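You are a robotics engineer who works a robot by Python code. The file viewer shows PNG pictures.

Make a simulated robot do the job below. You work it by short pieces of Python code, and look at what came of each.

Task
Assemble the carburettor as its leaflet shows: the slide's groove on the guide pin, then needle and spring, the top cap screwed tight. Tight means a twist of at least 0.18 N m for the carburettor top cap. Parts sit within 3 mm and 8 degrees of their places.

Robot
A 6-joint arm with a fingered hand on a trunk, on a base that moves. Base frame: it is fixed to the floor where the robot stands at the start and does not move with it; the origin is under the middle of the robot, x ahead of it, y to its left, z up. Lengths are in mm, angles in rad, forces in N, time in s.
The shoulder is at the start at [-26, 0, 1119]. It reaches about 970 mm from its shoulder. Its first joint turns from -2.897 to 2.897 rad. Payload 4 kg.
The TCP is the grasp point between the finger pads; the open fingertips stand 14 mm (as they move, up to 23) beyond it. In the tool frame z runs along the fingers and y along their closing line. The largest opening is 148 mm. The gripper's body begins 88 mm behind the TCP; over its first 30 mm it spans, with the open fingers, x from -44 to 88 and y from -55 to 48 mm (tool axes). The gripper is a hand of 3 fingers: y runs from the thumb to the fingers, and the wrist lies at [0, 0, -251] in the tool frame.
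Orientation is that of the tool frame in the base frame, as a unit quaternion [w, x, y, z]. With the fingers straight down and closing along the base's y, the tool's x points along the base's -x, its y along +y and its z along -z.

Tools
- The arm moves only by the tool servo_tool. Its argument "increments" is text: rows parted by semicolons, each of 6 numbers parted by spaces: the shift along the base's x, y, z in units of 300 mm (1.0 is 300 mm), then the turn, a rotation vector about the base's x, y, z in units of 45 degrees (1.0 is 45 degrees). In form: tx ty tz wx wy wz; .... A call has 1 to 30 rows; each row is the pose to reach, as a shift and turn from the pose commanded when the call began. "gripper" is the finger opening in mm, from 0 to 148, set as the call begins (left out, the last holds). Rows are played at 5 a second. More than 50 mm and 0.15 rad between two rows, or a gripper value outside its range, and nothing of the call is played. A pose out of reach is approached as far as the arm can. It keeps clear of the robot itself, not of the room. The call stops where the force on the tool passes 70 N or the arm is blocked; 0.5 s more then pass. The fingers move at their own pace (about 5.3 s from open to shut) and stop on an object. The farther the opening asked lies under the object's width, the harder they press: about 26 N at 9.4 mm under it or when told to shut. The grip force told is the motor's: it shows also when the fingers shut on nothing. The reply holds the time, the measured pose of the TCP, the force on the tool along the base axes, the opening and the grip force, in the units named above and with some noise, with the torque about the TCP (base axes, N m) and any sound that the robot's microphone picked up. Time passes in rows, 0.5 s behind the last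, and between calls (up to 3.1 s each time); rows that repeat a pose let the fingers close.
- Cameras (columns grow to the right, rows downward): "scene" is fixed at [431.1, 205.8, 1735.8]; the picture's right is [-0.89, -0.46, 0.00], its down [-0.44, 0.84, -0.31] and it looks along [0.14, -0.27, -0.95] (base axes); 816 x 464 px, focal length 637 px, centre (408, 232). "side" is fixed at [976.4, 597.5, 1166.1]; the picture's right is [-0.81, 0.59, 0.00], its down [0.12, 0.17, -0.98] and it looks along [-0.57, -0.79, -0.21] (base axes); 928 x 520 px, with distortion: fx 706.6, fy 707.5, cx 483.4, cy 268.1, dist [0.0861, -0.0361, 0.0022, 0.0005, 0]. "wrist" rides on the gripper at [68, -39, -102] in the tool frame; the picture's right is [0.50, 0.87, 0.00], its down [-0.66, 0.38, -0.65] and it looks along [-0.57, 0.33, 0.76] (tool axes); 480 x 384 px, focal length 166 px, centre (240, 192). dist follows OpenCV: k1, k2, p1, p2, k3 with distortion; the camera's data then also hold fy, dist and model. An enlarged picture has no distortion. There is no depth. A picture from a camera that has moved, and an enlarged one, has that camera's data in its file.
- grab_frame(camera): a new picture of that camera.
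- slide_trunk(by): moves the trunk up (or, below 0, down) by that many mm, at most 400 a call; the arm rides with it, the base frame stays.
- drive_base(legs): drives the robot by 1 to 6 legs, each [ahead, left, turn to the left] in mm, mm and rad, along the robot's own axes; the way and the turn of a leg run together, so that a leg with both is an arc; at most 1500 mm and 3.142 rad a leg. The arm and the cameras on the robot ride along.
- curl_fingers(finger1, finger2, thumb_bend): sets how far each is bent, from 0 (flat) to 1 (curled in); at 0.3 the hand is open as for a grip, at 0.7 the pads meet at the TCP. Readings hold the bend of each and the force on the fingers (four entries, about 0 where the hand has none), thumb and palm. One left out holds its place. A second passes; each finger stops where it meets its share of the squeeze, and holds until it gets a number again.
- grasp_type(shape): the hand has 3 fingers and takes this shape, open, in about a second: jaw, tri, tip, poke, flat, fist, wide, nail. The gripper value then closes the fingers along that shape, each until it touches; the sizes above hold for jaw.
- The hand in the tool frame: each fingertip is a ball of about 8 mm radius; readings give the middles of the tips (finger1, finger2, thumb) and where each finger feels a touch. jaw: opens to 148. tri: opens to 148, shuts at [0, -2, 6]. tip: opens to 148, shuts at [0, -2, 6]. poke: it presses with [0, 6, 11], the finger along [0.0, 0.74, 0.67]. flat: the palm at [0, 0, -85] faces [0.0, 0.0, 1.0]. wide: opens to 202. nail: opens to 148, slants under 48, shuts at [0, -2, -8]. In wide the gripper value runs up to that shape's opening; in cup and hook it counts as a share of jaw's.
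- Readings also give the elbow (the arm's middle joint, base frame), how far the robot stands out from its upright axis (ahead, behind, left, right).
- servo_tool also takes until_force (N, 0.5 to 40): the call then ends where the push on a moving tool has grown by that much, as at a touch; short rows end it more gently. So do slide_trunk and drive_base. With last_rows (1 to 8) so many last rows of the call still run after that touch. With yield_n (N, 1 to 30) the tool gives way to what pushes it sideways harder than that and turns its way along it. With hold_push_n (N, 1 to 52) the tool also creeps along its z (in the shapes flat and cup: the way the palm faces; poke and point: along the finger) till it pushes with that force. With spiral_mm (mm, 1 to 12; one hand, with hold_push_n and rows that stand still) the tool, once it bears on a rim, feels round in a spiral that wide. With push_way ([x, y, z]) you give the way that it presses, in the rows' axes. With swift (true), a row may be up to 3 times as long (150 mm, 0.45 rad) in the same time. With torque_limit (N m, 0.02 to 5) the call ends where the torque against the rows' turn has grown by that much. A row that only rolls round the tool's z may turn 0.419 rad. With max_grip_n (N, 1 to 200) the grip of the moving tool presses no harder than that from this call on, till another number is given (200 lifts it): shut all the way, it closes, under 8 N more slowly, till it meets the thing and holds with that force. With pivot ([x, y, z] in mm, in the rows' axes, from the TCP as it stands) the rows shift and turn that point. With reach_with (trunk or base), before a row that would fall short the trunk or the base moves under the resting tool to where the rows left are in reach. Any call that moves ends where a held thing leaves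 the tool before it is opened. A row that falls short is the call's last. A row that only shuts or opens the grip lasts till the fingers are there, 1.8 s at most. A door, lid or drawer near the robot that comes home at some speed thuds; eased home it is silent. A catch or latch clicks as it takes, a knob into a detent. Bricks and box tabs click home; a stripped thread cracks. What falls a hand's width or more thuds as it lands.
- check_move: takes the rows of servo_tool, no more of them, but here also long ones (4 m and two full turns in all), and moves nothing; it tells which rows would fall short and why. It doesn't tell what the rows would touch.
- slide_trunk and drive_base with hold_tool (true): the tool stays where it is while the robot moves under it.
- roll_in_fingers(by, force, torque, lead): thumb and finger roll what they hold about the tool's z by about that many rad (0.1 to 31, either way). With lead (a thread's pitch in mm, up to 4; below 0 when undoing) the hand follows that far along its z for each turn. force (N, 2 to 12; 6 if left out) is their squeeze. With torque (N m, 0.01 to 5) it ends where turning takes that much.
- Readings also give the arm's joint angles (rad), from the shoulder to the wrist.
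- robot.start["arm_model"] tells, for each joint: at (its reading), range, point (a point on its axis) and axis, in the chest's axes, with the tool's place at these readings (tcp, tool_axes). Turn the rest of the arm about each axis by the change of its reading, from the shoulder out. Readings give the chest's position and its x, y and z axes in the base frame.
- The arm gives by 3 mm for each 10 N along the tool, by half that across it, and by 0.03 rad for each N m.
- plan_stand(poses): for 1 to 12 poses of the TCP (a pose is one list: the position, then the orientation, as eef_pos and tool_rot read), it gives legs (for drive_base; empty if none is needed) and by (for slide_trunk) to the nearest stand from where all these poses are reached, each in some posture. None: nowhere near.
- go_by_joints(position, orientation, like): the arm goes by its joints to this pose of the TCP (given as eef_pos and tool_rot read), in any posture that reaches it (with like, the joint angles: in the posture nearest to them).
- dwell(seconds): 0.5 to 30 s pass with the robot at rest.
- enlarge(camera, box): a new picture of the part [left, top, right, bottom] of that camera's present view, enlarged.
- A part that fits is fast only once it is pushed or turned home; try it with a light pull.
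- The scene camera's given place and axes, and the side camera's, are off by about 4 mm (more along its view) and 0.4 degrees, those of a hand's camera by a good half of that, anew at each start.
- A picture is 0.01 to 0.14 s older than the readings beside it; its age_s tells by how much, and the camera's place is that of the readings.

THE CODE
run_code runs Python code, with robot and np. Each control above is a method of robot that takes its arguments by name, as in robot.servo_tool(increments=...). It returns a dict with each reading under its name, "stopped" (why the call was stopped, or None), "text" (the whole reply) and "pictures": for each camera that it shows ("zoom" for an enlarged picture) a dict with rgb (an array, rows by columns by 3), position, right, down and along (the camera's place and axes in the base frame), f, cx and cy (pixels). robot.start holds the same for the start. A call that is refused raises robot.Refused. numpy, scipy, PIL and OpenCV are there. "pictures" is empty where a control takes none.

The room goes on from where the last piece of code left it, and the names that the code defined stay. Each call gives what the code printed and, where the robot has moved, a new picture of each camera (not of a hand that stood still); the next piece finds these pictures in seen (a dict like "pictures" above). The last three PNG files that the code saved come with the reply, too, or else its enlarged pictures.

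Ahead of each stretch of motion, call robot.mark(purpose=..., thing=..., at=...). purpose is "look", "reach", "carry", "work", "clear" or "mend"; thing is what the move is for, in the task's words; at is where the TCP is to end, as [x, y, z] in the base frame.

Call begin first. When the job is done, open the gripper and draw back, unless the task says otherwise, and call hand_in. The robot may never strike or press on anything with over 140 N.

Request:
begin()

```text
The code runs in /workdir/runs/start0.
time: 0.0
eef_pos: [344.7, 36.3, 1181.6]
tool_rot: [0.0, 0.001, 1.0, 0.0]
force: [0.4, -0.1, 0.0]
wrist_torque: [0.0, 0.0, 0.02]
grip_width: 147.8
grip_force: 0.0
shape: jaw
bend: [0.3, 0.3, 0.3]
finger forces: [0.0, 0.0, 0.0, 0.0, 0.1, 0.0]
fingertips: [[71.5, 41.2, 6.6], [-71.2, 41.4, 5.6], [-0.2, -81.9, 6.4]]
joint angles: [-0.11, -0.161, 0.0, 1.881, -0.016, 1.283, -1.457]
elbow: [4.6, -2.5, 1491.5]
trunk travel left (down, up): [-269.0, 48.0]
robot x, y, heading: [2.7, 1.8, -0.0]
stands out: [426.0, 282.0, 357.0, 260.0]
chest position: [-55.8, -0.5, 1123.4]
chest axes: [[0.9904, 0.0, -0.1382], [0.0, 1.0, 0.0], [0.1382, 0.0, 0.9904]]
at 0 s; pictures: scene, wrist, side
```

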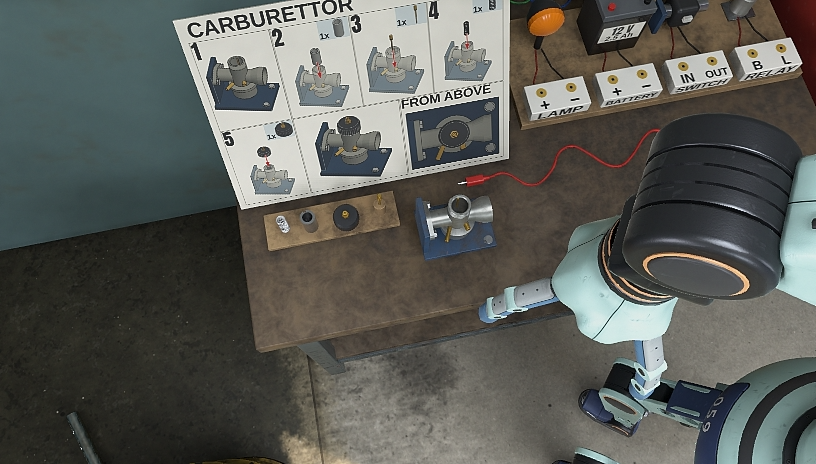

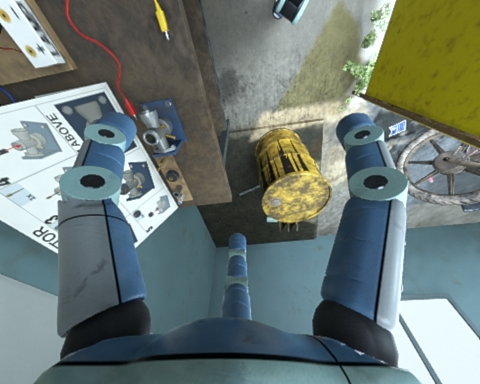

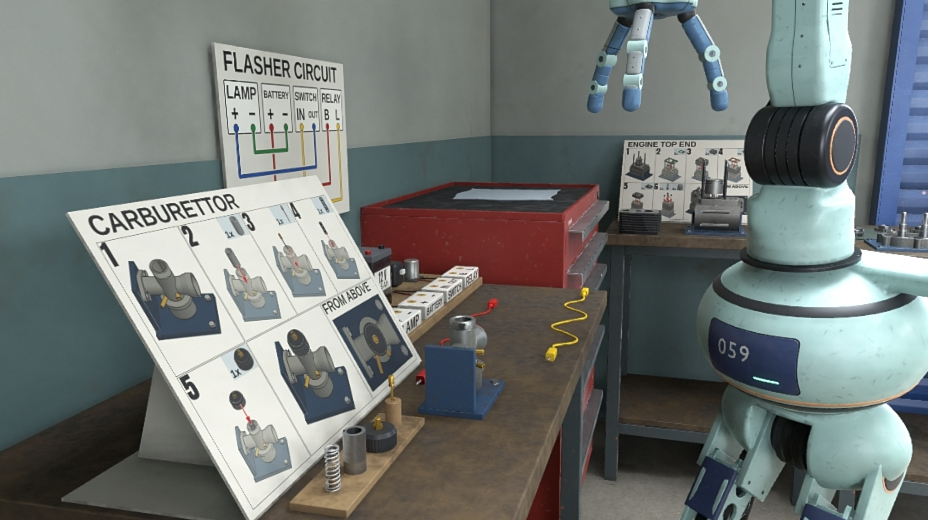

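```python
from PIL import Image
import json
def save(p,name):
    Image.fromarray(np.asarray(p['rgb']).astype(np.uint8)).save(name)
def zoom(cam,box,name=None):
    r=robot.enlarge(camera=cam,box=box)
    p=r['pictures']['zoom']
    if name: save(p,name)
    return p
z1=zoom('scene',[170,0,520,215],'a.png')
z2=zoom('scene',[255,180,415,260],'b.png')
z3=zoom('scene',[405,180,515,265],'c.png')
for z in (z1,z2,z3): print({k:(v if k!='rgb' else v.shape) for k,v in z.items()})
print(robot.start.keys())
print(robot.start['arm_model'])
```

```text
{'position': array([ 431.1,  205.8, 1735.8]), 'right': array([-0.8859, -0.4638,  0.    ]), 'down': array([-0.4411,  0.8426, -0.3088]), 'along': array([ 0.1432, -0.2736, -0.9511]), 'f': 1375.6, 'cx': 544.0, 'cy': 500.7, 'age_s': 0.103, 'rgb': (464, 816, 3)}
{'position': array([ 431.1,  205.8, 1735.8]), 'right': array([-0.8859, -0.4638,  0.    ]), 'down': array([-0.4411,  0.8426, -0.3088]), 'along': array([ 0.1432, -0.2736, -0.9511]), 'f': 3250.8, 'cx': 780.3, 'cy': 293.2, 'age_s': 0.103, 'rgb': (464, 816, 3)}
{'position': array([ 431.1,  205.8, 1735.8]), 'right': array([-0.8859, -0.4638,  0.    ]), 'down': array([-0.4411,  0.8426, -0.3088]), 'along': array([ 0.1432, -0.2736, -0.9511]), 'f': 3479.5, 'cx': 124.1, 'cy': 283.9, 'age_s': 0.103, 'rgb': (464, 816, 3)}
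dict_keys(['stopped', 'text', 'time', 'eef_pos', 'tool_rot', 'force', 'wrist_torque', 'grip_width', 'grip_force', 'shape', 'bend', 'finger forces', 'fingertips', 'joint angles', 'elbow', 'trunk travel left (down, up)', 'robot x, y, heading', 'stands out', 'chest position', 'chest axes', 'pictures', 'arm_model'])
{'at': [-0.10943, -0.16092, 0.0, 1.88216, -0.01571, 1.28229, -1.45805], 'range': [[-2.86234, 2.86234], [-1.46608, 2.05949], [0.0, 0.0], [0.03491, 2.56563], [-2.86234, 2.86234], [-2.00713, 2.00713], [-3.00197, 3.00197]], 'point': [[30.0, 0.0, -167.5], [30.0, 0.0, 0.0], [12.1, -2.0, 110.9], [7.7, -2.4, 375.7], [122.0, 10.1, 396.7], [353.0, 35.5, 361.5], [362.7, 35.5, 292.1]], 'axis': [[0.0, 0.0, -1.0], [-0.1092, 0.994, 0.0], [0.0, 0.0, 0.0], [-0.1092, 0.994, 0.0], [0.9828, 0.1079, -0.1499], [-0.1115, 0.9936, -0.0156], [0.1385, 0.0, -0.9904]], 'slides': [False, False, False, False, False, False, False], 'tcp': [387.7, 35.5, 113.2], 'tool_axes': [[-0.9904, 0.0, -0.1385], [0.0, 1.0, 0.0], [0.1385, 0.0, -0.9904]]}
at 0 s; pictures: a.png, b.png, c.png
```

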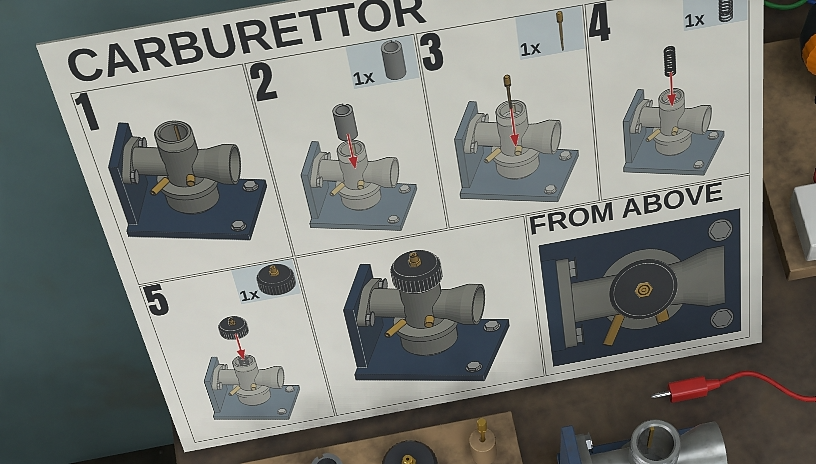

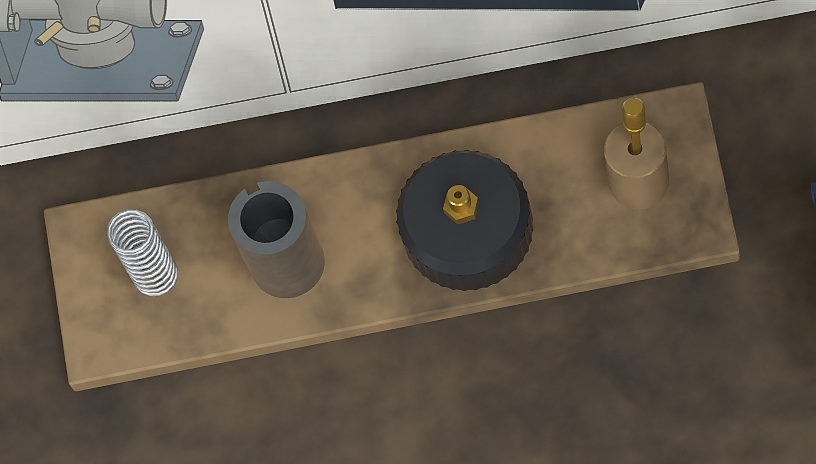

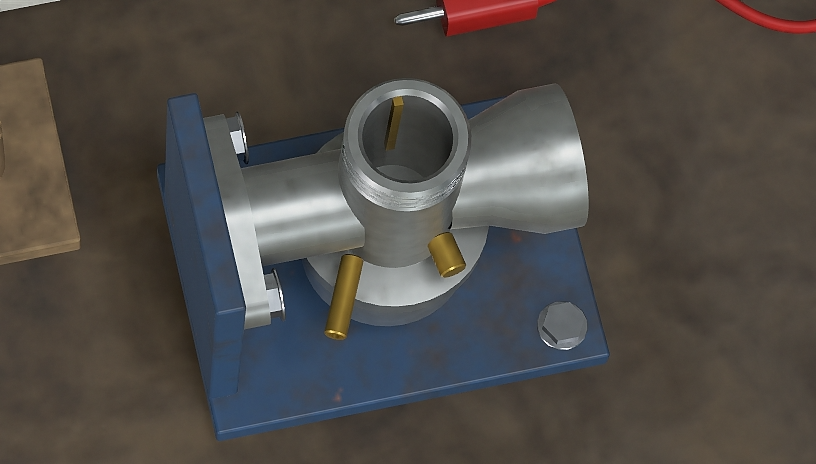

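```python
s1=zoom('side',[285,360,445,520],'a.png')
s2=zoom('side',[400,300,530,430],'b.png')
s3=zoom('side',[80,180,400,400],'c.png')
for z in (s1,s2,s3): print({k:(v if k!='rgb' else v.shape) for k,v in z.items()})
print({k:(v if k!='rgb' else v.shape) for k,v in robot.start['pictures']['wrist'].items()})
```

```text
{'position': array([ 976.4,  597.5, 1166.1]), 'right': array([-0.8101,  0.5863,  0.    ]), 'down': array([ 0.121 ,  0.1671, -0.9785]), 'along': array([-0.5737, -0.7926, -0.2063]), 'f': 2325.6, 'cx': 850.2, 'cy': -299.2, 'age_s': 0.099, 'rgb': (518, 928, 3)}
{'position': array([ 976.4,  597.5, 1166.1]), 'right': array([-0.8101,  0.5863,  0.    ]), 'down': array([ 0.121 ,  0.1671, -0.9785]), 'along': array([-0.5737, -0.7926, -0.2063]), 'f': 2840.7, 'cx': 537.7, 'cy': -127.9, 'age_s': 0.099, 'rgb': (518, 928, 3)}
{'position': array([ 976.4,  597.5, 1166.1]), 'right': array([-0.8101,  0.5863,  0.    ]), 'down': array([ 0.121 ,  0.1671, -0.9785]), 'along': array([-0.5737, -0.7926, -0.2063]), 'f': 1673.8, 'cx': 1029.4, 'cy': 208.0, 'age_s': 0.099, 'rgb': (518, 928, 3)}
{'position': array([ 275.4,   -5.5, 1283.4]), 'right': array([-5.006e-01,  8.656e-01, -8.000e-04]), 'down': array([0.6547, 0.3792, 0.6539]), 'along': array([ 0.5664,  0.3269, -0.7566]), 'f': 166.2, 'cx': 240.0, 'cy': 192.0, 'age_s': 0.11, 'rgb': (384, 480, 3)}
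at 0 s; pictures: a.png, b.png, c.png
```

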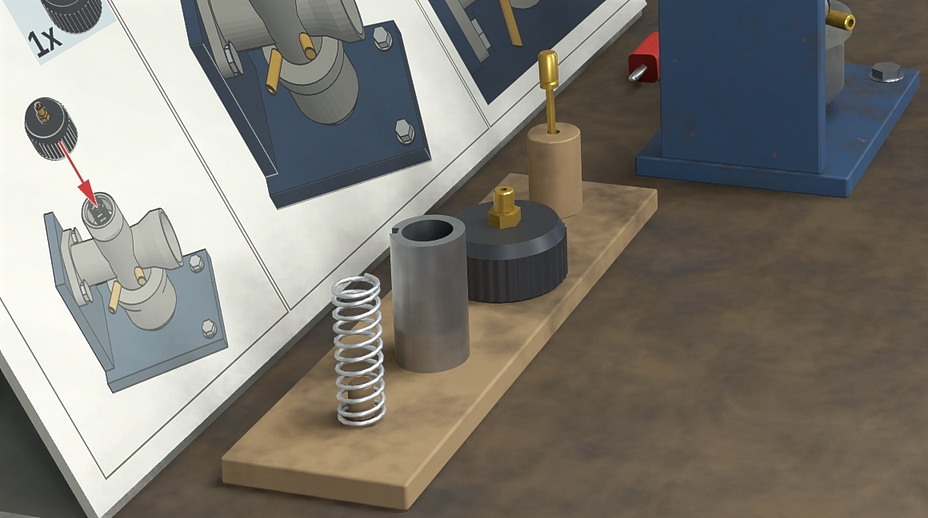

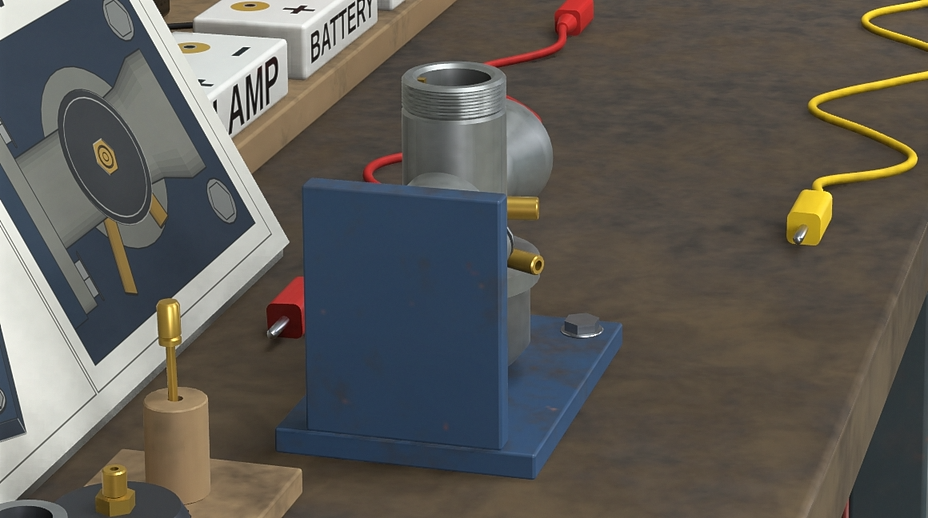

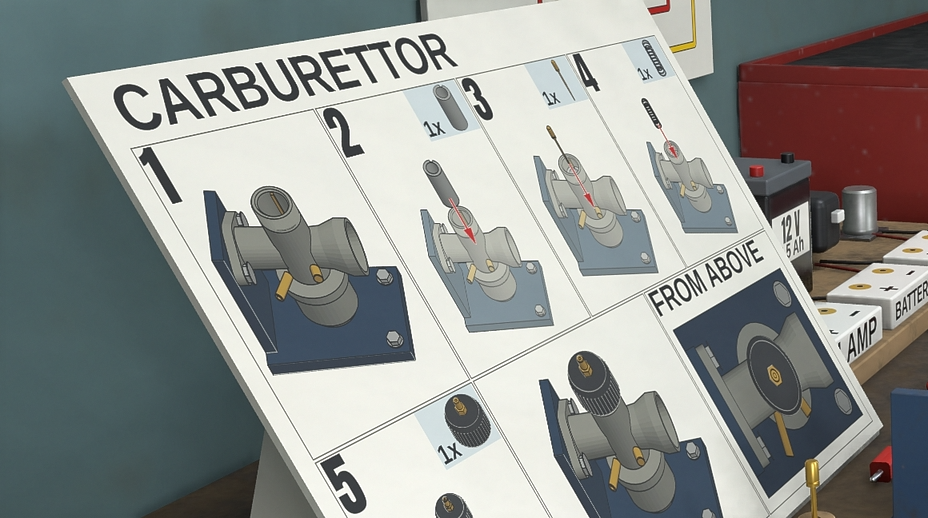

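```python
a=zoom('scene',[280,10,400,115],'a.png')
b=zoom('scene',[370,0,506,95],'b.png')
c=zoom('scene',[230,115,400,205],'c.png')
```

```text
at 0 s; pictures: a.png, b.png, c.png
```

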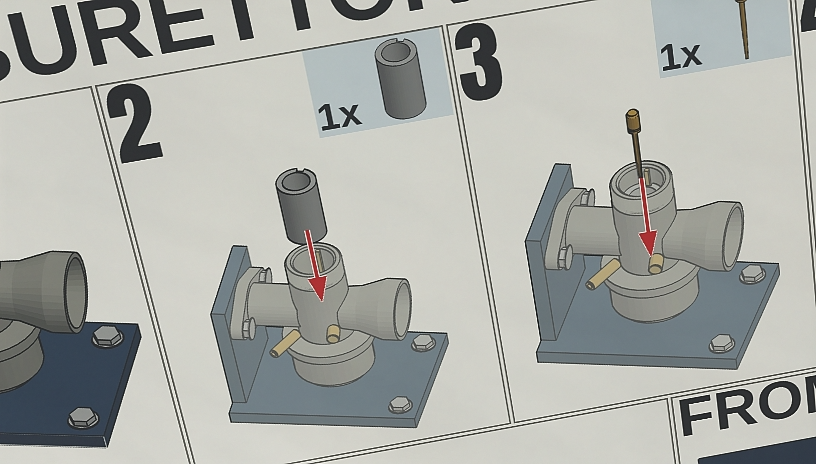

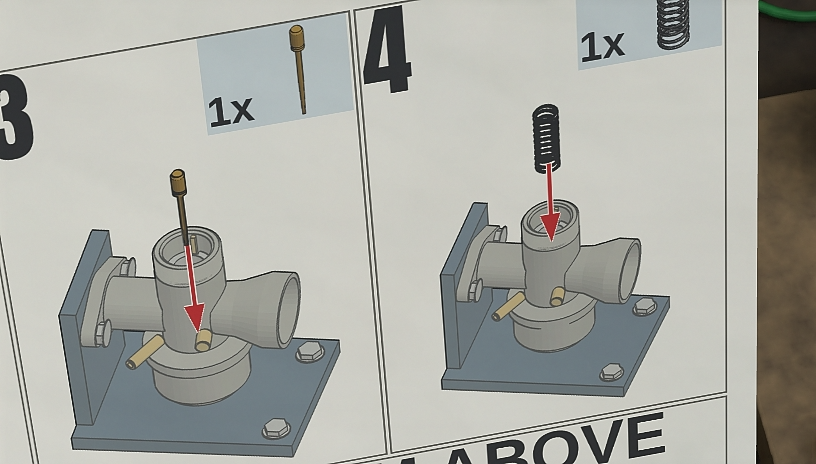

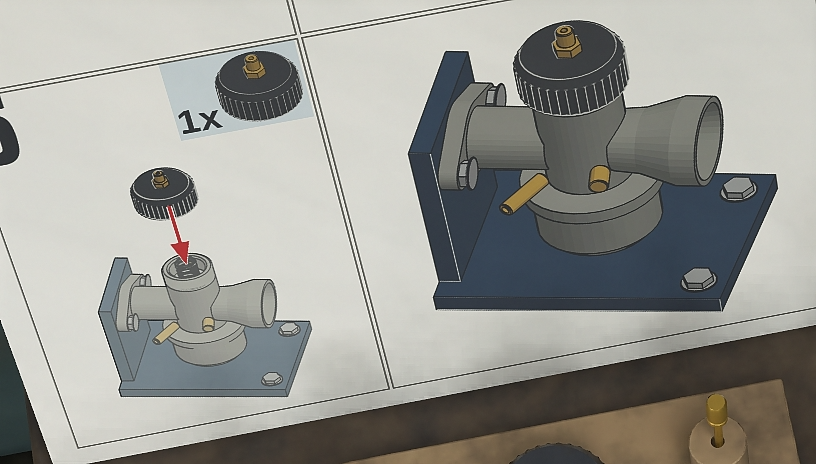

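```python
def ray(p,uv):
    d=np.array(p['along'])+np.array(p['right'])*(uv[0]-p['cx'])/p['f']+np.array(p['down'])*(uv[1]-p['cy'])/p['f']
    return np.array(p['position'],float),d/np.linalg.norm(d)
def tri(*obs):
    A=np.zeros((3,3));b=np.zeros(3);rs=[]
    for p,uv in obs:
        o,d=ray(p,uv);M=np.eye(3)-np.outer(d,d);A+=M;b+=M@o;rs.append((o,M))
    x=np.linalg.solve(A,b)
    return x,[np.round(M@(x-o),1) for o,M in rs]
def onz(p,uv,z):
    o,d=ray(p,uv);return o+d*(z-o[2])/d[2]
def proj(p,X):
    v=np.array(X,float)-p['position'];w=v@p['along']
    return np.stack([p['cx']+p['f']*(v@p['right'])/w,p['cy']+p['f']*(v@p['down'])/w],-1)
np.set_printoptions(precision=2,suppress=True,linewidth=150)
F={'spring top':((z2,(130,231)),(s1,(356,287))),
'spring bot':((z2,(156,275)),(s1,(361,413))),
'slide top':((z2,(267,217)),(s1,(428,230))),
'slide bot':((z2,(287,262)),(s1,(433,355))),
'nipple':((z2,(458,194)),(s1,(504,188))),
'needle top':((z2,(633,105)),(s1,(548,53))),
'holder top':((z2,(634,149)),(s1,(554,131))),
'b1':((z2,(45,210)),(s1,(222,459))),
'b2':((z2,(70,383)),(s1,(406,486))),
'b3':((z2,(738,254)),(s1,(657,189))),
'b4':((z2,(703,83)),(s1,(507,174))),
'bore':((z3,(408,135)),(s2,(453,75))),
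'plate top1':((z3,(168,98)),(s2,(304,184))),
'plate top2':((z3,(215,314)),(s2,(499,200))),
'base c1':((z3,(218,430)),(s2,(534,456))),
'base c2':((z3,(609,356)),(s2,(622,325))),
}
for k,v in F.items():
    print(k,*tri(*v))
```

```text
spring top [733.06  24.93 869.37] [array([ 0.4, -0.3,  0.2]), array([-0.4,  0.3, -0.2])]
spring bot [733.01  24.81 830.45] [array([ 0.7, -0.5,  0.3]), array([-0.7,  0.5, -0.3])]
slide top [700.67   3.6  869.94] [array([ 0.3, -0.2,  0.2]), array([-0.3,  0.2, -0.2])]
slide bot [700.78   3.64 829.72] [array([ 0.3, -0.2,  0.1]), array([-0.3,  0.2, -0.1])]
nipple [658.55 -29.81 860.57] [array([ 0.2, -0.1,  0.1]), array([-0.2,  0.1, -0.1])]
needle top [621.15 -68.46 886.29] [array([-0.1,  0.1, -0. ]), array([ 0.1, -0.1,  0. ])]
holder top [620.83 -65.72 858.86] [array([ 0.1, -0.1,  0.1]), array([-0.1,  0.1, -0.1])]
b1 [773.23  22.3  828.48] [array([ 0.6, -0.4,  0.3]), array([-0.6,  0.4, -0.3])]
b2 [738.37  64.66 828.61] [array([ 0.4, -0.3,  0.2]), array([-0.4,  0.3, -0.2])]
b3 [584.16 -59.71 830.41] [array([ 0.1, -0.1,  0. ]), array([-0.1,  0.1, -0. ])]
b4 [ 619.4  -103.34  829.44] [array([ 0.6, -0.4,  0.3]), array([-0.6,  0.4, -0.3])]
bore [508.32 -93.65 927.07] [array([-0.2,  0.2, -0.1]), array([ 0.2, -0.2,  0.1])]
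plate top1 [568.87 -81.74 907.13] [array([-0.2,  0.1, -0.1]), array([ 0.2, -0.1,  0.1])]
plate top2 [531.88 -35.86 907.43] [array([-0.2,  0.1, -0.1]), array([ 0.2, -0.1,  0.1])]
base c1 [525.14 -29.14 830.22] [array([-0.6,  0.5, -0.2]), array([ 0.6, -0.5,  0.2])]
base c2 [440.61 -97.   830.36] [array([-0.5,  0.5, -0.2]), array([ 0.5, -0.5,  0.2])]
at 0 s; pictures: none, as the robot has not moved
```

```python
def zat(cam,X,k=6,name=None):
    P=robot.start['pictures'][cam]
    u,v=proj(P,X)
    if cam=='side':
        import cv2
        vv=np.array(X,float)-P['position'];pc=np.array([vv@P['right'],vv@P['down'],vv@P['along']])
        (u,v)=cv2.projectPoints(pc.reshape(1,3),np.zeros(3),np.zeros(3),np.array([[706.6,0,483.4],[0,707.5,268.1],[0,0,1]]),np.array([0.0861,-0.0361,0.0022,0.0005,0]))[0].ravel()
    H,W=P['rgb'].shape[:2]
    w,h=W/k/2,H/k/2
    u=min(max(u,w),W-w);v=min(max(v,h),H-h)
    return zoom(cam,[float(u-w),float(v-h),float(u+w),float(v+h)],name)
zs=zat('scene',[700.7,3.6,860],12,'a.png')
zb=zat('scene',[508.3,-93.6,922],12,'b.png')
zn=zat('scene',[621,-66,865],12,'c.png')
for z in (zs,zb,zn): print(z['f'],z['cx'],z['cy'])
```

```text
7642.4 1604.6 387.3
7642.4 -213.1 540.7
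7642.4 754.5 592.3
at 0 s; pictures: a.png, b.png, c.png
```

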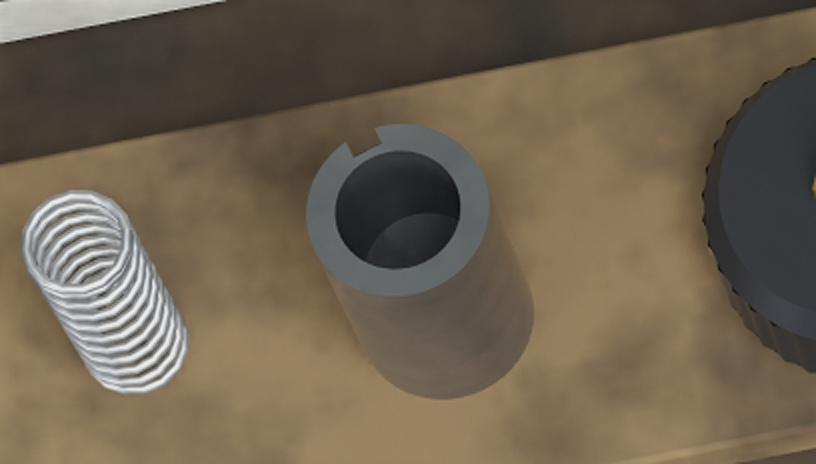

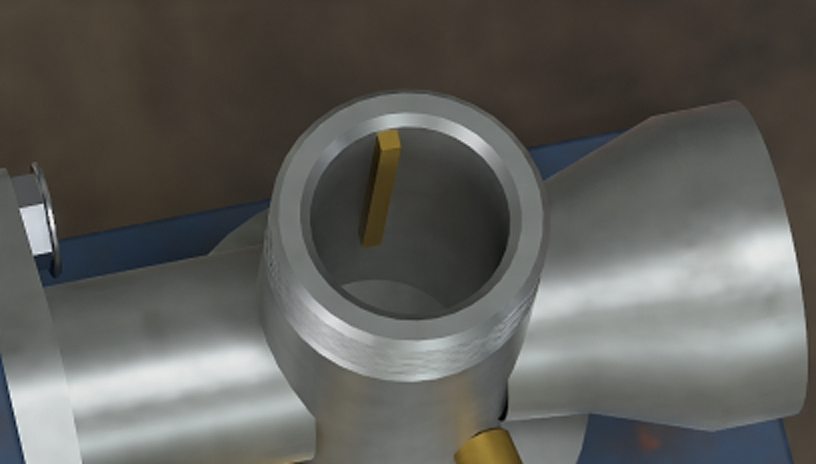

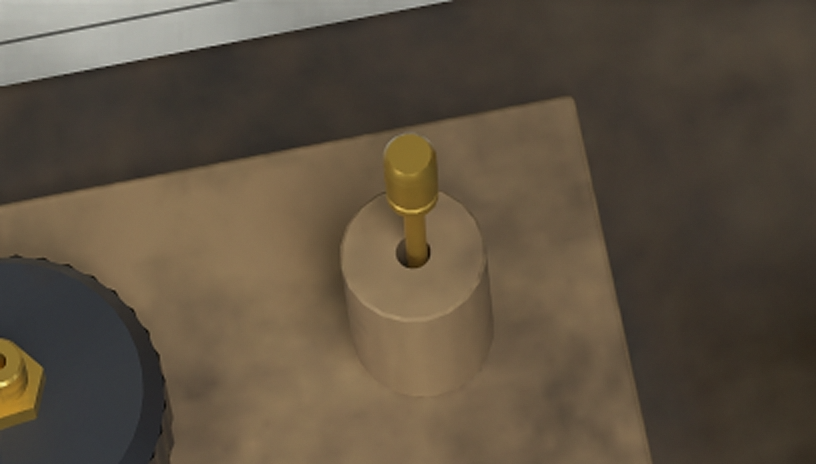

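```python
def circ(p,pts,z):
    X=np.array([onz(p,q,z) for q in pts])[:,:2]
    A=np.c_[2*X,np.ones(len(X))];s=np.linalg.lstsq(A,(X**2).sum(1),rcond=None)[0]
    r=np.sqrt(s[2]+s[0]**2+s[1]**2)
    return s[:2],2*r,np.linalg.norm(X-s[:2],axis=1)-r
c,d,e=circ(zs,[(306,214),(400,124),(490,205),(395,296)],870);print('slide outer',c,d,e)
ci,d,e=circ(zs,[(335,213),(400,151),(460,207),(395,269)],870);print('slide inner',ci,d,e)
g=np.array([onz(zs,q,870)[:2] for q in [(345,142),(353,158),(382,144),(375,128)]])
print(g-c,np.degrees(np.arctan2(*(g.mean(0)-c)[::-1])),np.linalg.norm(g[1]-g[2]),np.linalg.norm(g-c,axis=1))
cb,d,e=circ(zb,[(272,215),(410,93),(543,217),(408,340)],927);print('bore outer',cb,d,e)
cb,d,e=circ(zb,[(300,215),(410,112),(521,217),(410,320)],927);print('bore chamfer',cb,d,e)
for z in (927,925,924,923,922,921,920,918):
    g=np.array([onz(zb,q,z)[:2] for q in [(377,133),(379,151),(401,147),(398,130)]])
    print(z,np.degrees(np.arctan2(*(g.mean(0)-cb)[::-1])),np.linalg.norm(g[1]-g[2]),np.linalg.norm(g-cb,axis=1), circ(zb,[(310,222),(410,127),(510,222)],z)[:2])
print(np.degrees(np.arctan2(-97+29.14,440.61-525.14)), np.degrees(np.arctan2(-81.74+35.86,568.87-531.88)))
ss=zat('side',[712,10,850],10,'a.png')
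sb=zat('side',[508.3,-93.6,915],12,'b.png')
sn=zat('side',[635,-52,860],8,'c.png')
```

```text
slide outer [700.14   4.05] 21.965232941449568 [ 0.05 -0.05  0.05 -0.05]
slide inner [700.18   4.09] 14.99340074354647 [-0.  0. -0.  0.]
[[10.03 -4.49]
 [ 8.14 -3.17]
 [ 5.95 -6.33]
 [ 7.74 -7.71]] -34.2711223576755 3.8417750676536575 [10.99  8.73  8.69 10.92]
bore outer [508.72 -93.48] 30.1514280514507 [ 0.21 -0.21  0.21 -0.21]
bore chamfer [508.43 -93.67] 24.97823997494394 [-0.02  0.02 -0.02  0.02]
927 -48.5709979531296 2.5475106910350473 [10.57  8.48  8.31 10.39] (array([508.23, -93.12]), np.float64(22.562222058542268))
925 -50.54409229883419 2.5538101734560628 [11.25  9.13  9.06 11.14] (array([508.42, -93.85]), np.float64(22.618013903395557))
924 -51.42923060929911 2.5569599146665527 [11.6   9.46  9.44 11.52] (array([508.51, -94.22]), np.float64(22.64590982583027))
923 -52.255192813164044 2.560109655876954 [11.94  9.8   9.81 11.9 ] (array([508.61, -94.59]), np.float64(22.67380574824177))
922 -53.027410004877886 2.563259397087444 [12.29 10.13 10.19 12.27] (array([508.7 , -94.96]), np.float64(22.701701670700658))
921 -53.750707586589655 2.5664091382979697 [12.64 10.48 10.57 12.65] (array([508.8 , -95.33]), np.float64(22.729597593136653))
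920 -54.42938128206269 2.569558879508371 [13.   10.82 10.95 13.04] (array([508.89, -95.7 ]), np.float64(22.757493515564068))
918 -55.66777877494217 2.575858361929386 [13.71 11.53 11.71 13.8 ] (array([509.08, -96.44]), np.float64(22.81328536046042))
-141.2427851348215 -51.1230712972244
at 0 s; pictures: a.png, b.png, c.png
```

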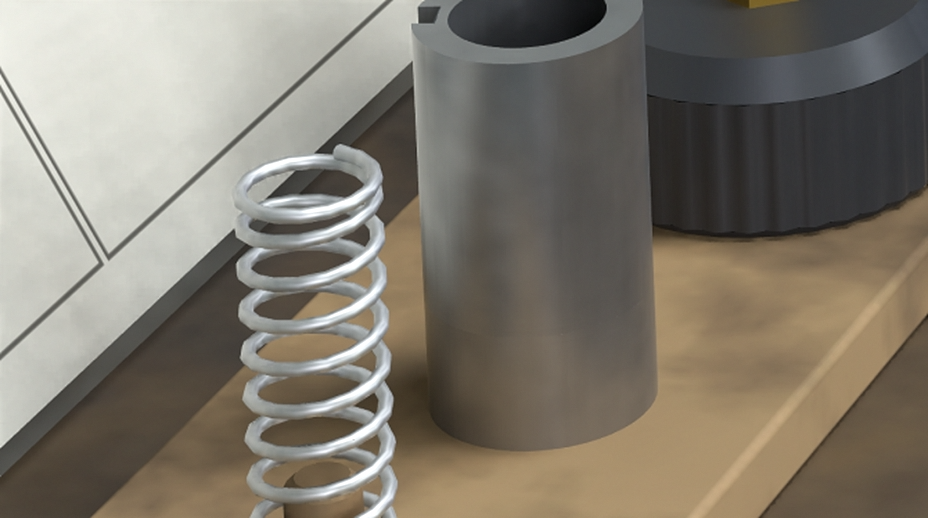

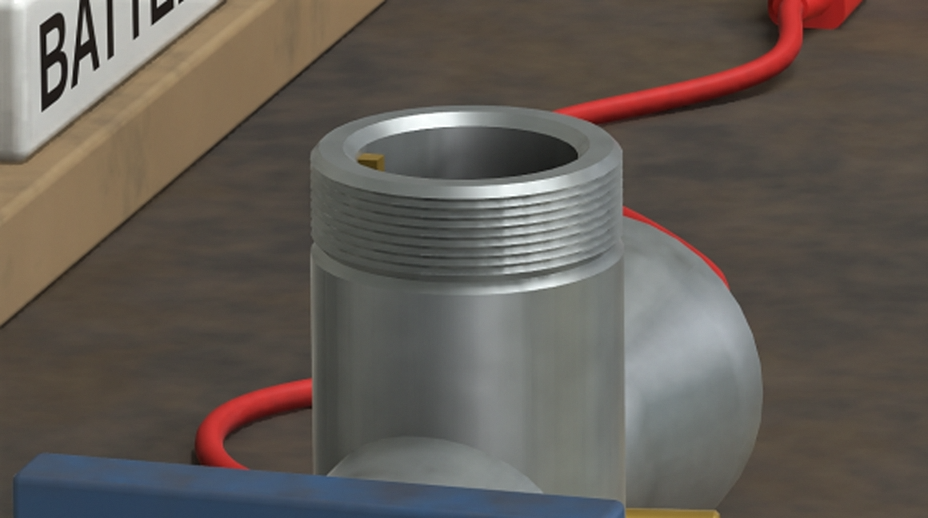

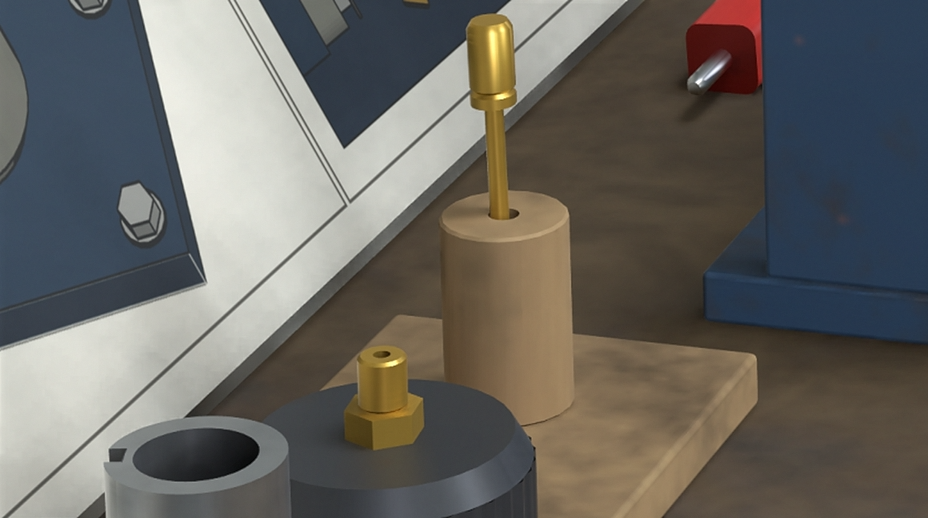

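```python
from scipy.spatial.transform import Rotation as Rot
R0=np.diag([-1.,1,-1])
def Ryaw(deg): return Rot.from_euler('z',deg,degrees=True).as_matrix()@R0
def q_of(R):
    x,y,z,w=Rot.from_matrix(R).as_quat();return [float(w),float(x),float(y),float(z)]
def R_of(q): return Rot.from_quat([q[1],q[2],q[3],q[0]]).as_matrix()
SC=robot.start['pictures']['scene']
print('table edge',onz(SC,(257,349),822),onz(SC,(480,314),822))
print('leaflet', tri((z1,(37,46)),(s3,(64,79))), tri((z1,(185,451)),(s1,(103,516))),tri((z1,(762,341)),(s3,(882,425))))
poses=[[733,25,860]+q_of(Ryaw(-55)),[733,25,960]+q_of(Ryaw(-55)),[700,4,860]+q_of(Ryaw(-35)),[508,-94,935]+q_of(Ryaw(-52)),[508,-94,1000]+q_of(Ryaw(-52)),[658,-30,838]+q_of(Ryaw(60)),[621,-66,880]+q_of(Ryaw(-60))]
r=robot.plan_stand(poses=poses);print(r['text'])
f1=zoom('side',[570,20,750,121],'a.png')
f2=zoom('scene',[460,265,596,342],'b.png')
f3=zoom('wrist',[80,90,230,210],'c.png')
```

```text
table edge [677.83 197.59 822.  ] [418.54   5.12 822.  ]
leaflet (array([ 905.14,  -86.94, 1086.16]), [array([ 1.9, -0.4,  1.6]), array([-1.9,  0.4, -1.6])]) (array([808.88,  28.64, 827.05]), [array([ 0.3, -0.2,  0.2]), array([-0.3,  0.2, -0.2])]) (array([ 484.37, -234.69,  829.22]), [array([-0.2,  0.2, -0.1]), array([ 0.2, -0.2,  0.1])])
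legs: [[225.0, 0.0, 0.0]]
by: 0.0
at 0 s; pictures: scene, wrist, side, a.png, b.png, c.png
```

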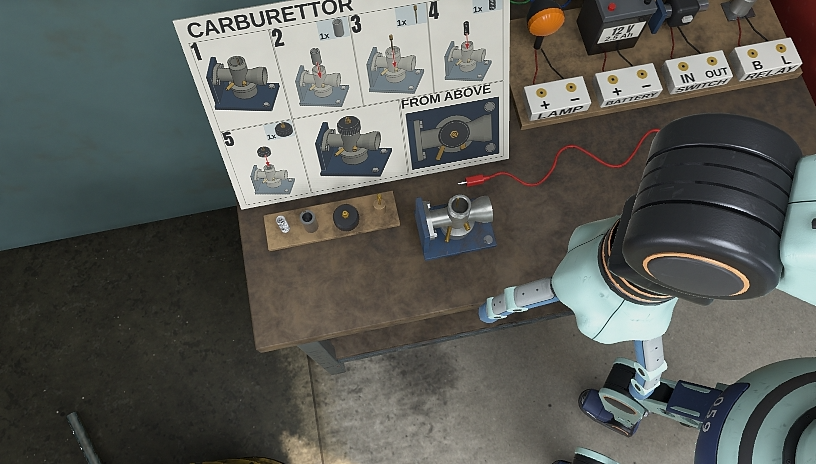

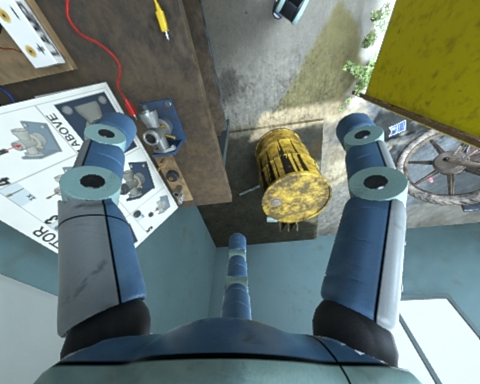

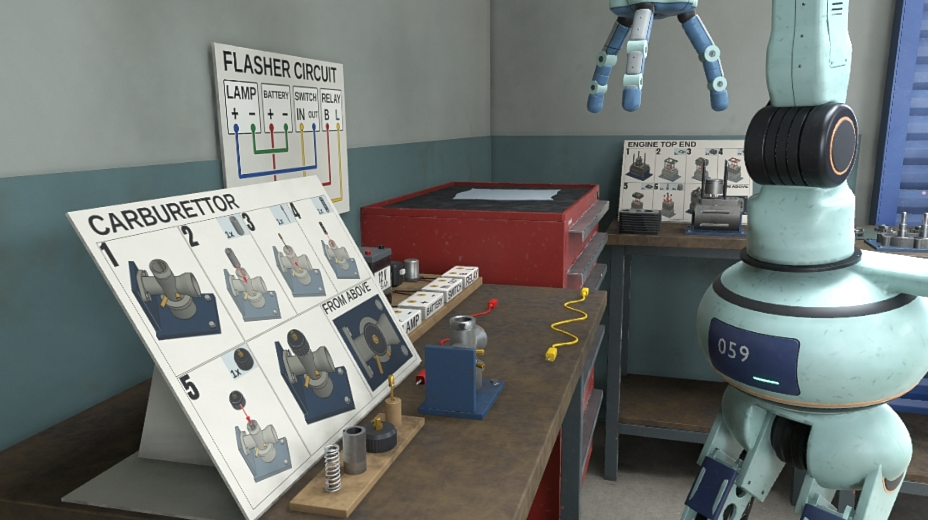

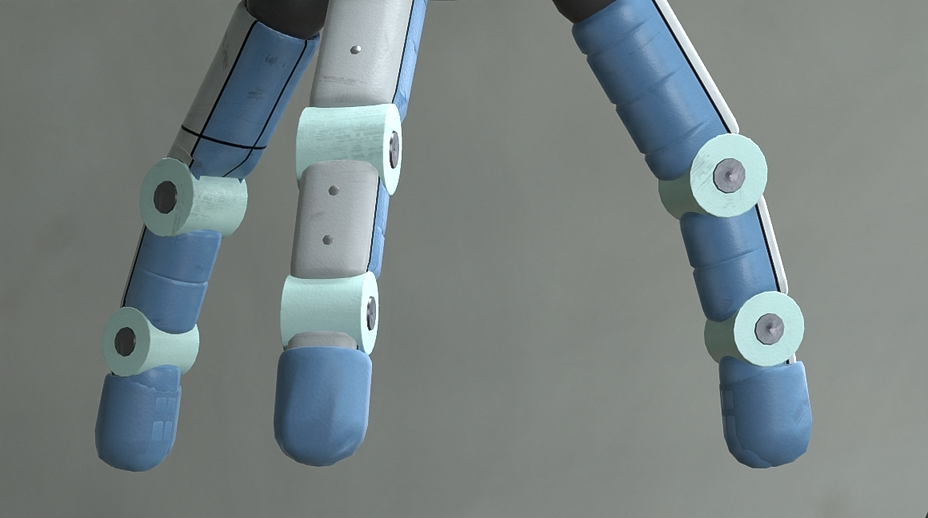

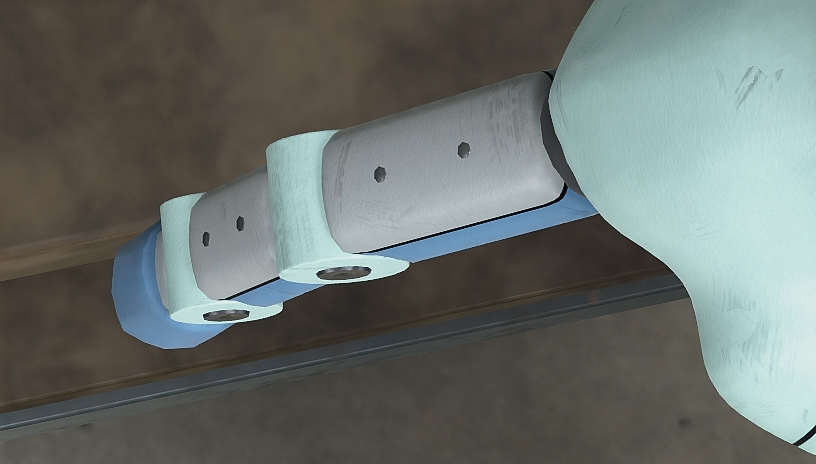

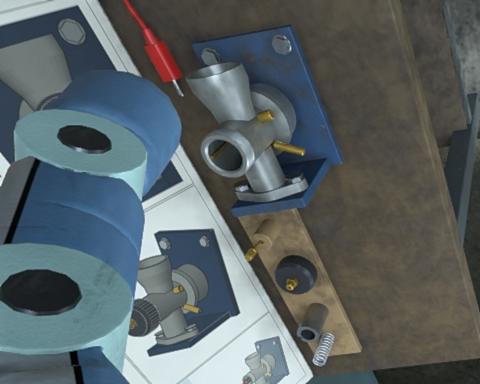

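```python
w1=zoom('wrist',[200,0,480,224],'a.png')
w2=zoom('scene',[400,230,816,464],'b.png')
w3=zoom('side',[460,255,928,520],'c.png')
print(tri((z3,(408,135)),(s2,(453,75)),(f3,(226,154))))
print(proj(f3,[508.3,-93.6,927]),proj(f3,[700.5,3.8,870]),proj(f3,[658.5,-29.8,860.5]),proj(f3,[440.6,-97,830.3]))
def rows_txt(rows): return '; '.join(' '.join('%.5f'%v for v in r) for r in rows)
P0=np.array(robot.start['eef_pos'])
for sh in [(100,90),(140,125),(170,150)]:
  for X,yaw in [((733,25,860),-55),((733,25,990),-55)]:
    d=(np.array(X)-[sh[0],sh[1],0]-P0)/300
    print(sh,X,robot.check_move(increments=rows_txt([[*d,0,0,yaw/45]]))['text'])
```

```text
(array([506.67, -98.17, 925.11]), [array([-2.1, -3.2,  1. ]), array([ 1.3, -0.7, -0.5]), array([ 0.9,  3.9, -0.5])])
[237.18 163.73] [316.61 337.41] [298.32 291.27] [300.57  34.77]
(100, 90) (733, 25, 860) every row is in reach
fingertips at the last pose, as now bent (base frame): [[625.0, 16.0, 854.0], [706.0, -100.0, 854.0], [565.0, -113.0, 854.0]]
(100, 90) (733, 25, 990) every row is in reach
fingertips at the last pose, as now bent (base frame): [[625.0, 16.0, 984.0], [706.0, -100.0, 984.0], [565.0, -113.0, 984.0]]
(140, 125) (733, 25, 860) every row is in reach
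fingertips at the last pose, as now bent (base frame): [[585.0, -19.0, 854.0], [666.0, -135.0, 854.0], [525.0, -148.0, 854.0]]
(140, 125) (733, 25, 990) every row is in reach
fingertips at the last pose, as now bent (base frame): [[585.0, -19.0, 984.0], [666.0, -135.0, 984.0], [525.0, -148.0, 984.0]]
(170, 150) (733, 25, 860) every row is in reach
fingertips at the last pose, as now bent (base frame): [[555.0, -44.0, 854.0], [636.0, -160.0, 854.0], [495.0, -173.0, 854.0]]
(170, 150) (733, 25, 990) every row is in reach
fingertips at the last pose, as now bent (base frame): [[555.0, -44.0, 984.0], [636.0, -160.0, 984.0], [495.0, -173.0, 984.0]]
at 0 s; pictures: scene, wrist, side, a.png, b.png, c.png
```

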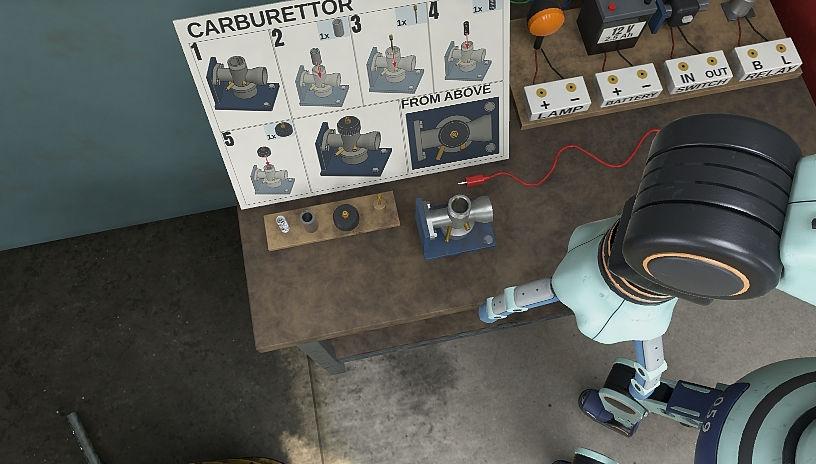

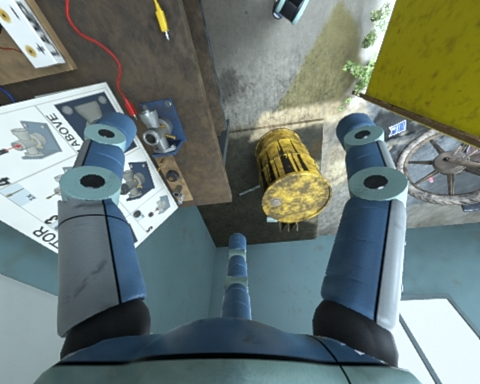

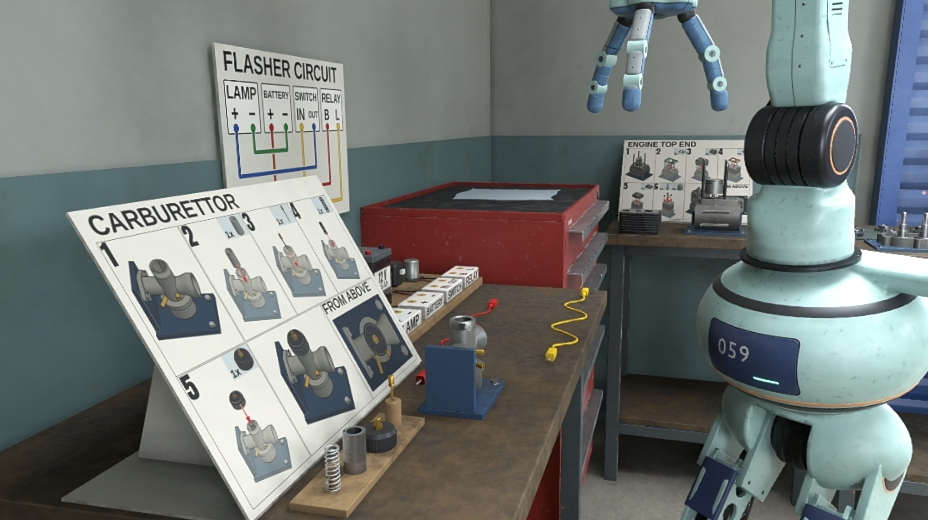

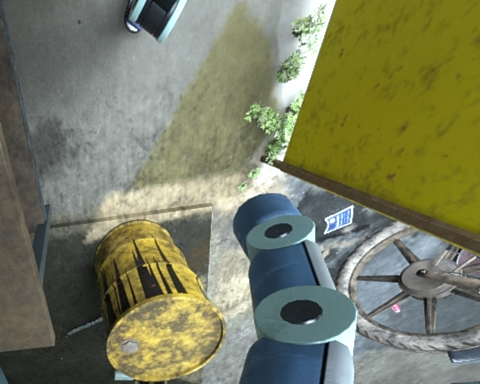

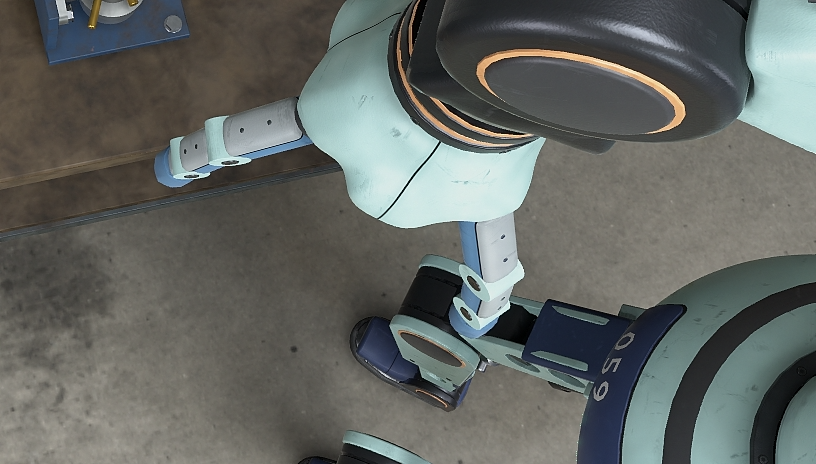

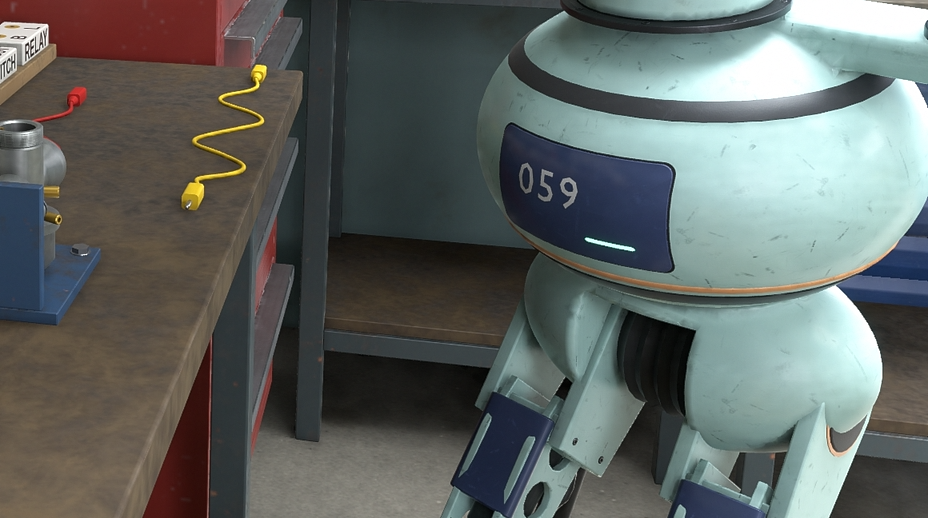

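```python
from scipy.interpolate import CubicSpline, PchipInterpolator
LAST=robot.start
def brief(r):
    global LAST
    LAST=r
    R=R_of(r['tool_rot']);rv=Rot.from_matrix(R@R0.T).as_euler('ZYX',degrees=True)
    print(r['text']);print('yaw,pitch,roll',rv)
def ease(n):
    t=np.arange(1,n+1)/n
    return 0.5-0.5*np.cos(np.pi*t)
def bez(pts,m=400):
    pts=np.array(pts,float);t=np.linspace(0,1,m)[:,None,None]
    P=np.repeat(pts[None],m,0)
    while P.shape[1]>1: P=P[:,:-1]*(1-t)+P[:,1:]*t
    return P[:,0]
def plan(ctrl,Rt=None,step=40,rstep=0.13,nmin=2,rspan=(0,1)):
    """Bezier path from the present pose by control points to the last one"""
    p0=np.array(LAST['eef_pos']);Rc=R_of(LAST['tool_rot'])
    C=bez([p0]+list(ctrl));s=np.r_[0,np.cumsum(np.linalg.norm(np.diff(C,axis=0),axis=1))]
    rv=np.zeros(3) if Rt is None else (np.array(Rt,float) if np.shape(Rt)==(3,) else Rot.from_matrix(Rt@Rc.T).as_rotvec())
    n=int(max(nmin,np.ceil(1.57*s[-1]/step),np.ceil(1.57*np.linalg.norm(rv)/rstep/(rspan[1]-rspan[0]))))
    rows=[]
    for u in ease(n):
        p=np.array([np.interp(u*s[-1],s,C[:,k]) for k in range(3)])
        w=np.clip((u-rspan[0])/(rspan[1]-rspan[0]),0,1)
        rows.append([*((p-p0)/300),*(rv*w/(np.pi/4))])
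    return rows
def go(ctrl,Rt=None,step=40,rstep=0.13,nmin=2,rspan=(0,1),**kw):
    r=robot.servo_tool(increments=rows_txt(plan(ctrl,Rt,step,rstep,nmin,rspan)),**kw);brief(r);return r
def rel(rows,**kw):
    """rows: mm and degrees"""
    rr=[[*(np.array(r[:3])/300),*(np.array(r[3:] if len(r)>3 else [0,0,0])/45)] for r in rows]
    r=robot.servo_tool(increments=rows_txt(rr),**kw);brief(r);return r
robot.mark(purpose='reach',thing='slide',at=[698,-2,915])
r=robot.drive_base(legs=[[140,125,0]]);brief(r)
if not r['stopped']:
    r=go([[690,3,1090],[698,-2,915]],Ryaw(-40),step=38,gripper=42)
```

```text
time: 2.2
eef_pos: [482.1, 158.3, 1181.6]
tool_rot: [0.0, 0.001, 1.0, 0.0]
force: [0.1, 0.2, 0.4]
wrist_torque: [0.03, 0.02, -0.01]
grip_width: 147.8
grip_force: 0.1
shape: jaw
bend: [0.3, 0.3, 0.3]
finger forces: [0.1, 0.0, 0.0, 0.0, 0.0, 0.1]
fingertips: [[71.5, 41.2, 6.6], [-71.2, 41.4, 5.6], [-0.2, -81.9, 6.4]]
joint angles: [-0.11, -0.161, 0.0, 1.881, -0.016, 1.283, -1.457]
elbow: [139.3, 123.7, 1493.5]
trunk travel left (down, up): [-269.0, 48.0]
robot x, y, heading: [139.5, 123.5, -0.0]
stands out: [426.0, 282.0, 357.0, 260.0]
chest position: [83.1, 123.6, 1122.6]
chest axes: [[0.9904, 0.0, -0.138], [0.0001, 1.0, 0.0002], [0.138, -0.0002, 0.9904]]
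yaw,pitch,roll [-0.11  0.    0.  ]
time: 5.9
eef_pos: [697.9, -1.5, 915.7]
tool_rot: [0.0, 0.34, 0.94, -0.001]
force: [0.8, 0.0, 0.4]
wrist_torque: [-0.01, 0.02, 0.01]
grip_width: 41.3
grip_force: 0.0
shape: jaw
bend: [0.59, 0.59, 0.59]
finger forces: [0.0, 0.1, 0.1, 0.0, 0.0, 0.0]
fingertips: [[24.5, 13.8, 6.0], [-24.5, 14.0, 5.9], [-0.1, -29.2, 5.9]]
joint angles: [0.215, 0.689, 0.0, 1.396, 0.035, 0.922, -1.112]
elbow: [409.6, 67.8, 1344.4]
joints allow a turn about the tool's z of: [4.014, -1.92]
trunk travel left (down, up): [-269.0, 48.0]
robot x, y, heading: [139.7, 123.6, -0.0]
stands out: [628.0, 282.0, 357.0, 260.0]
chest position: [83.5, 124.0, 1122.7]
chest axes: [[0.9904, -0.0001, -0.1381], [0.0001, 1.0, 0.0], [0.1381, 0.0, 0.9904]]
yaw,pitch,roll [-39.77  -0.04  -0.11]
at 6 s; pictures: scene, wrist, side
```

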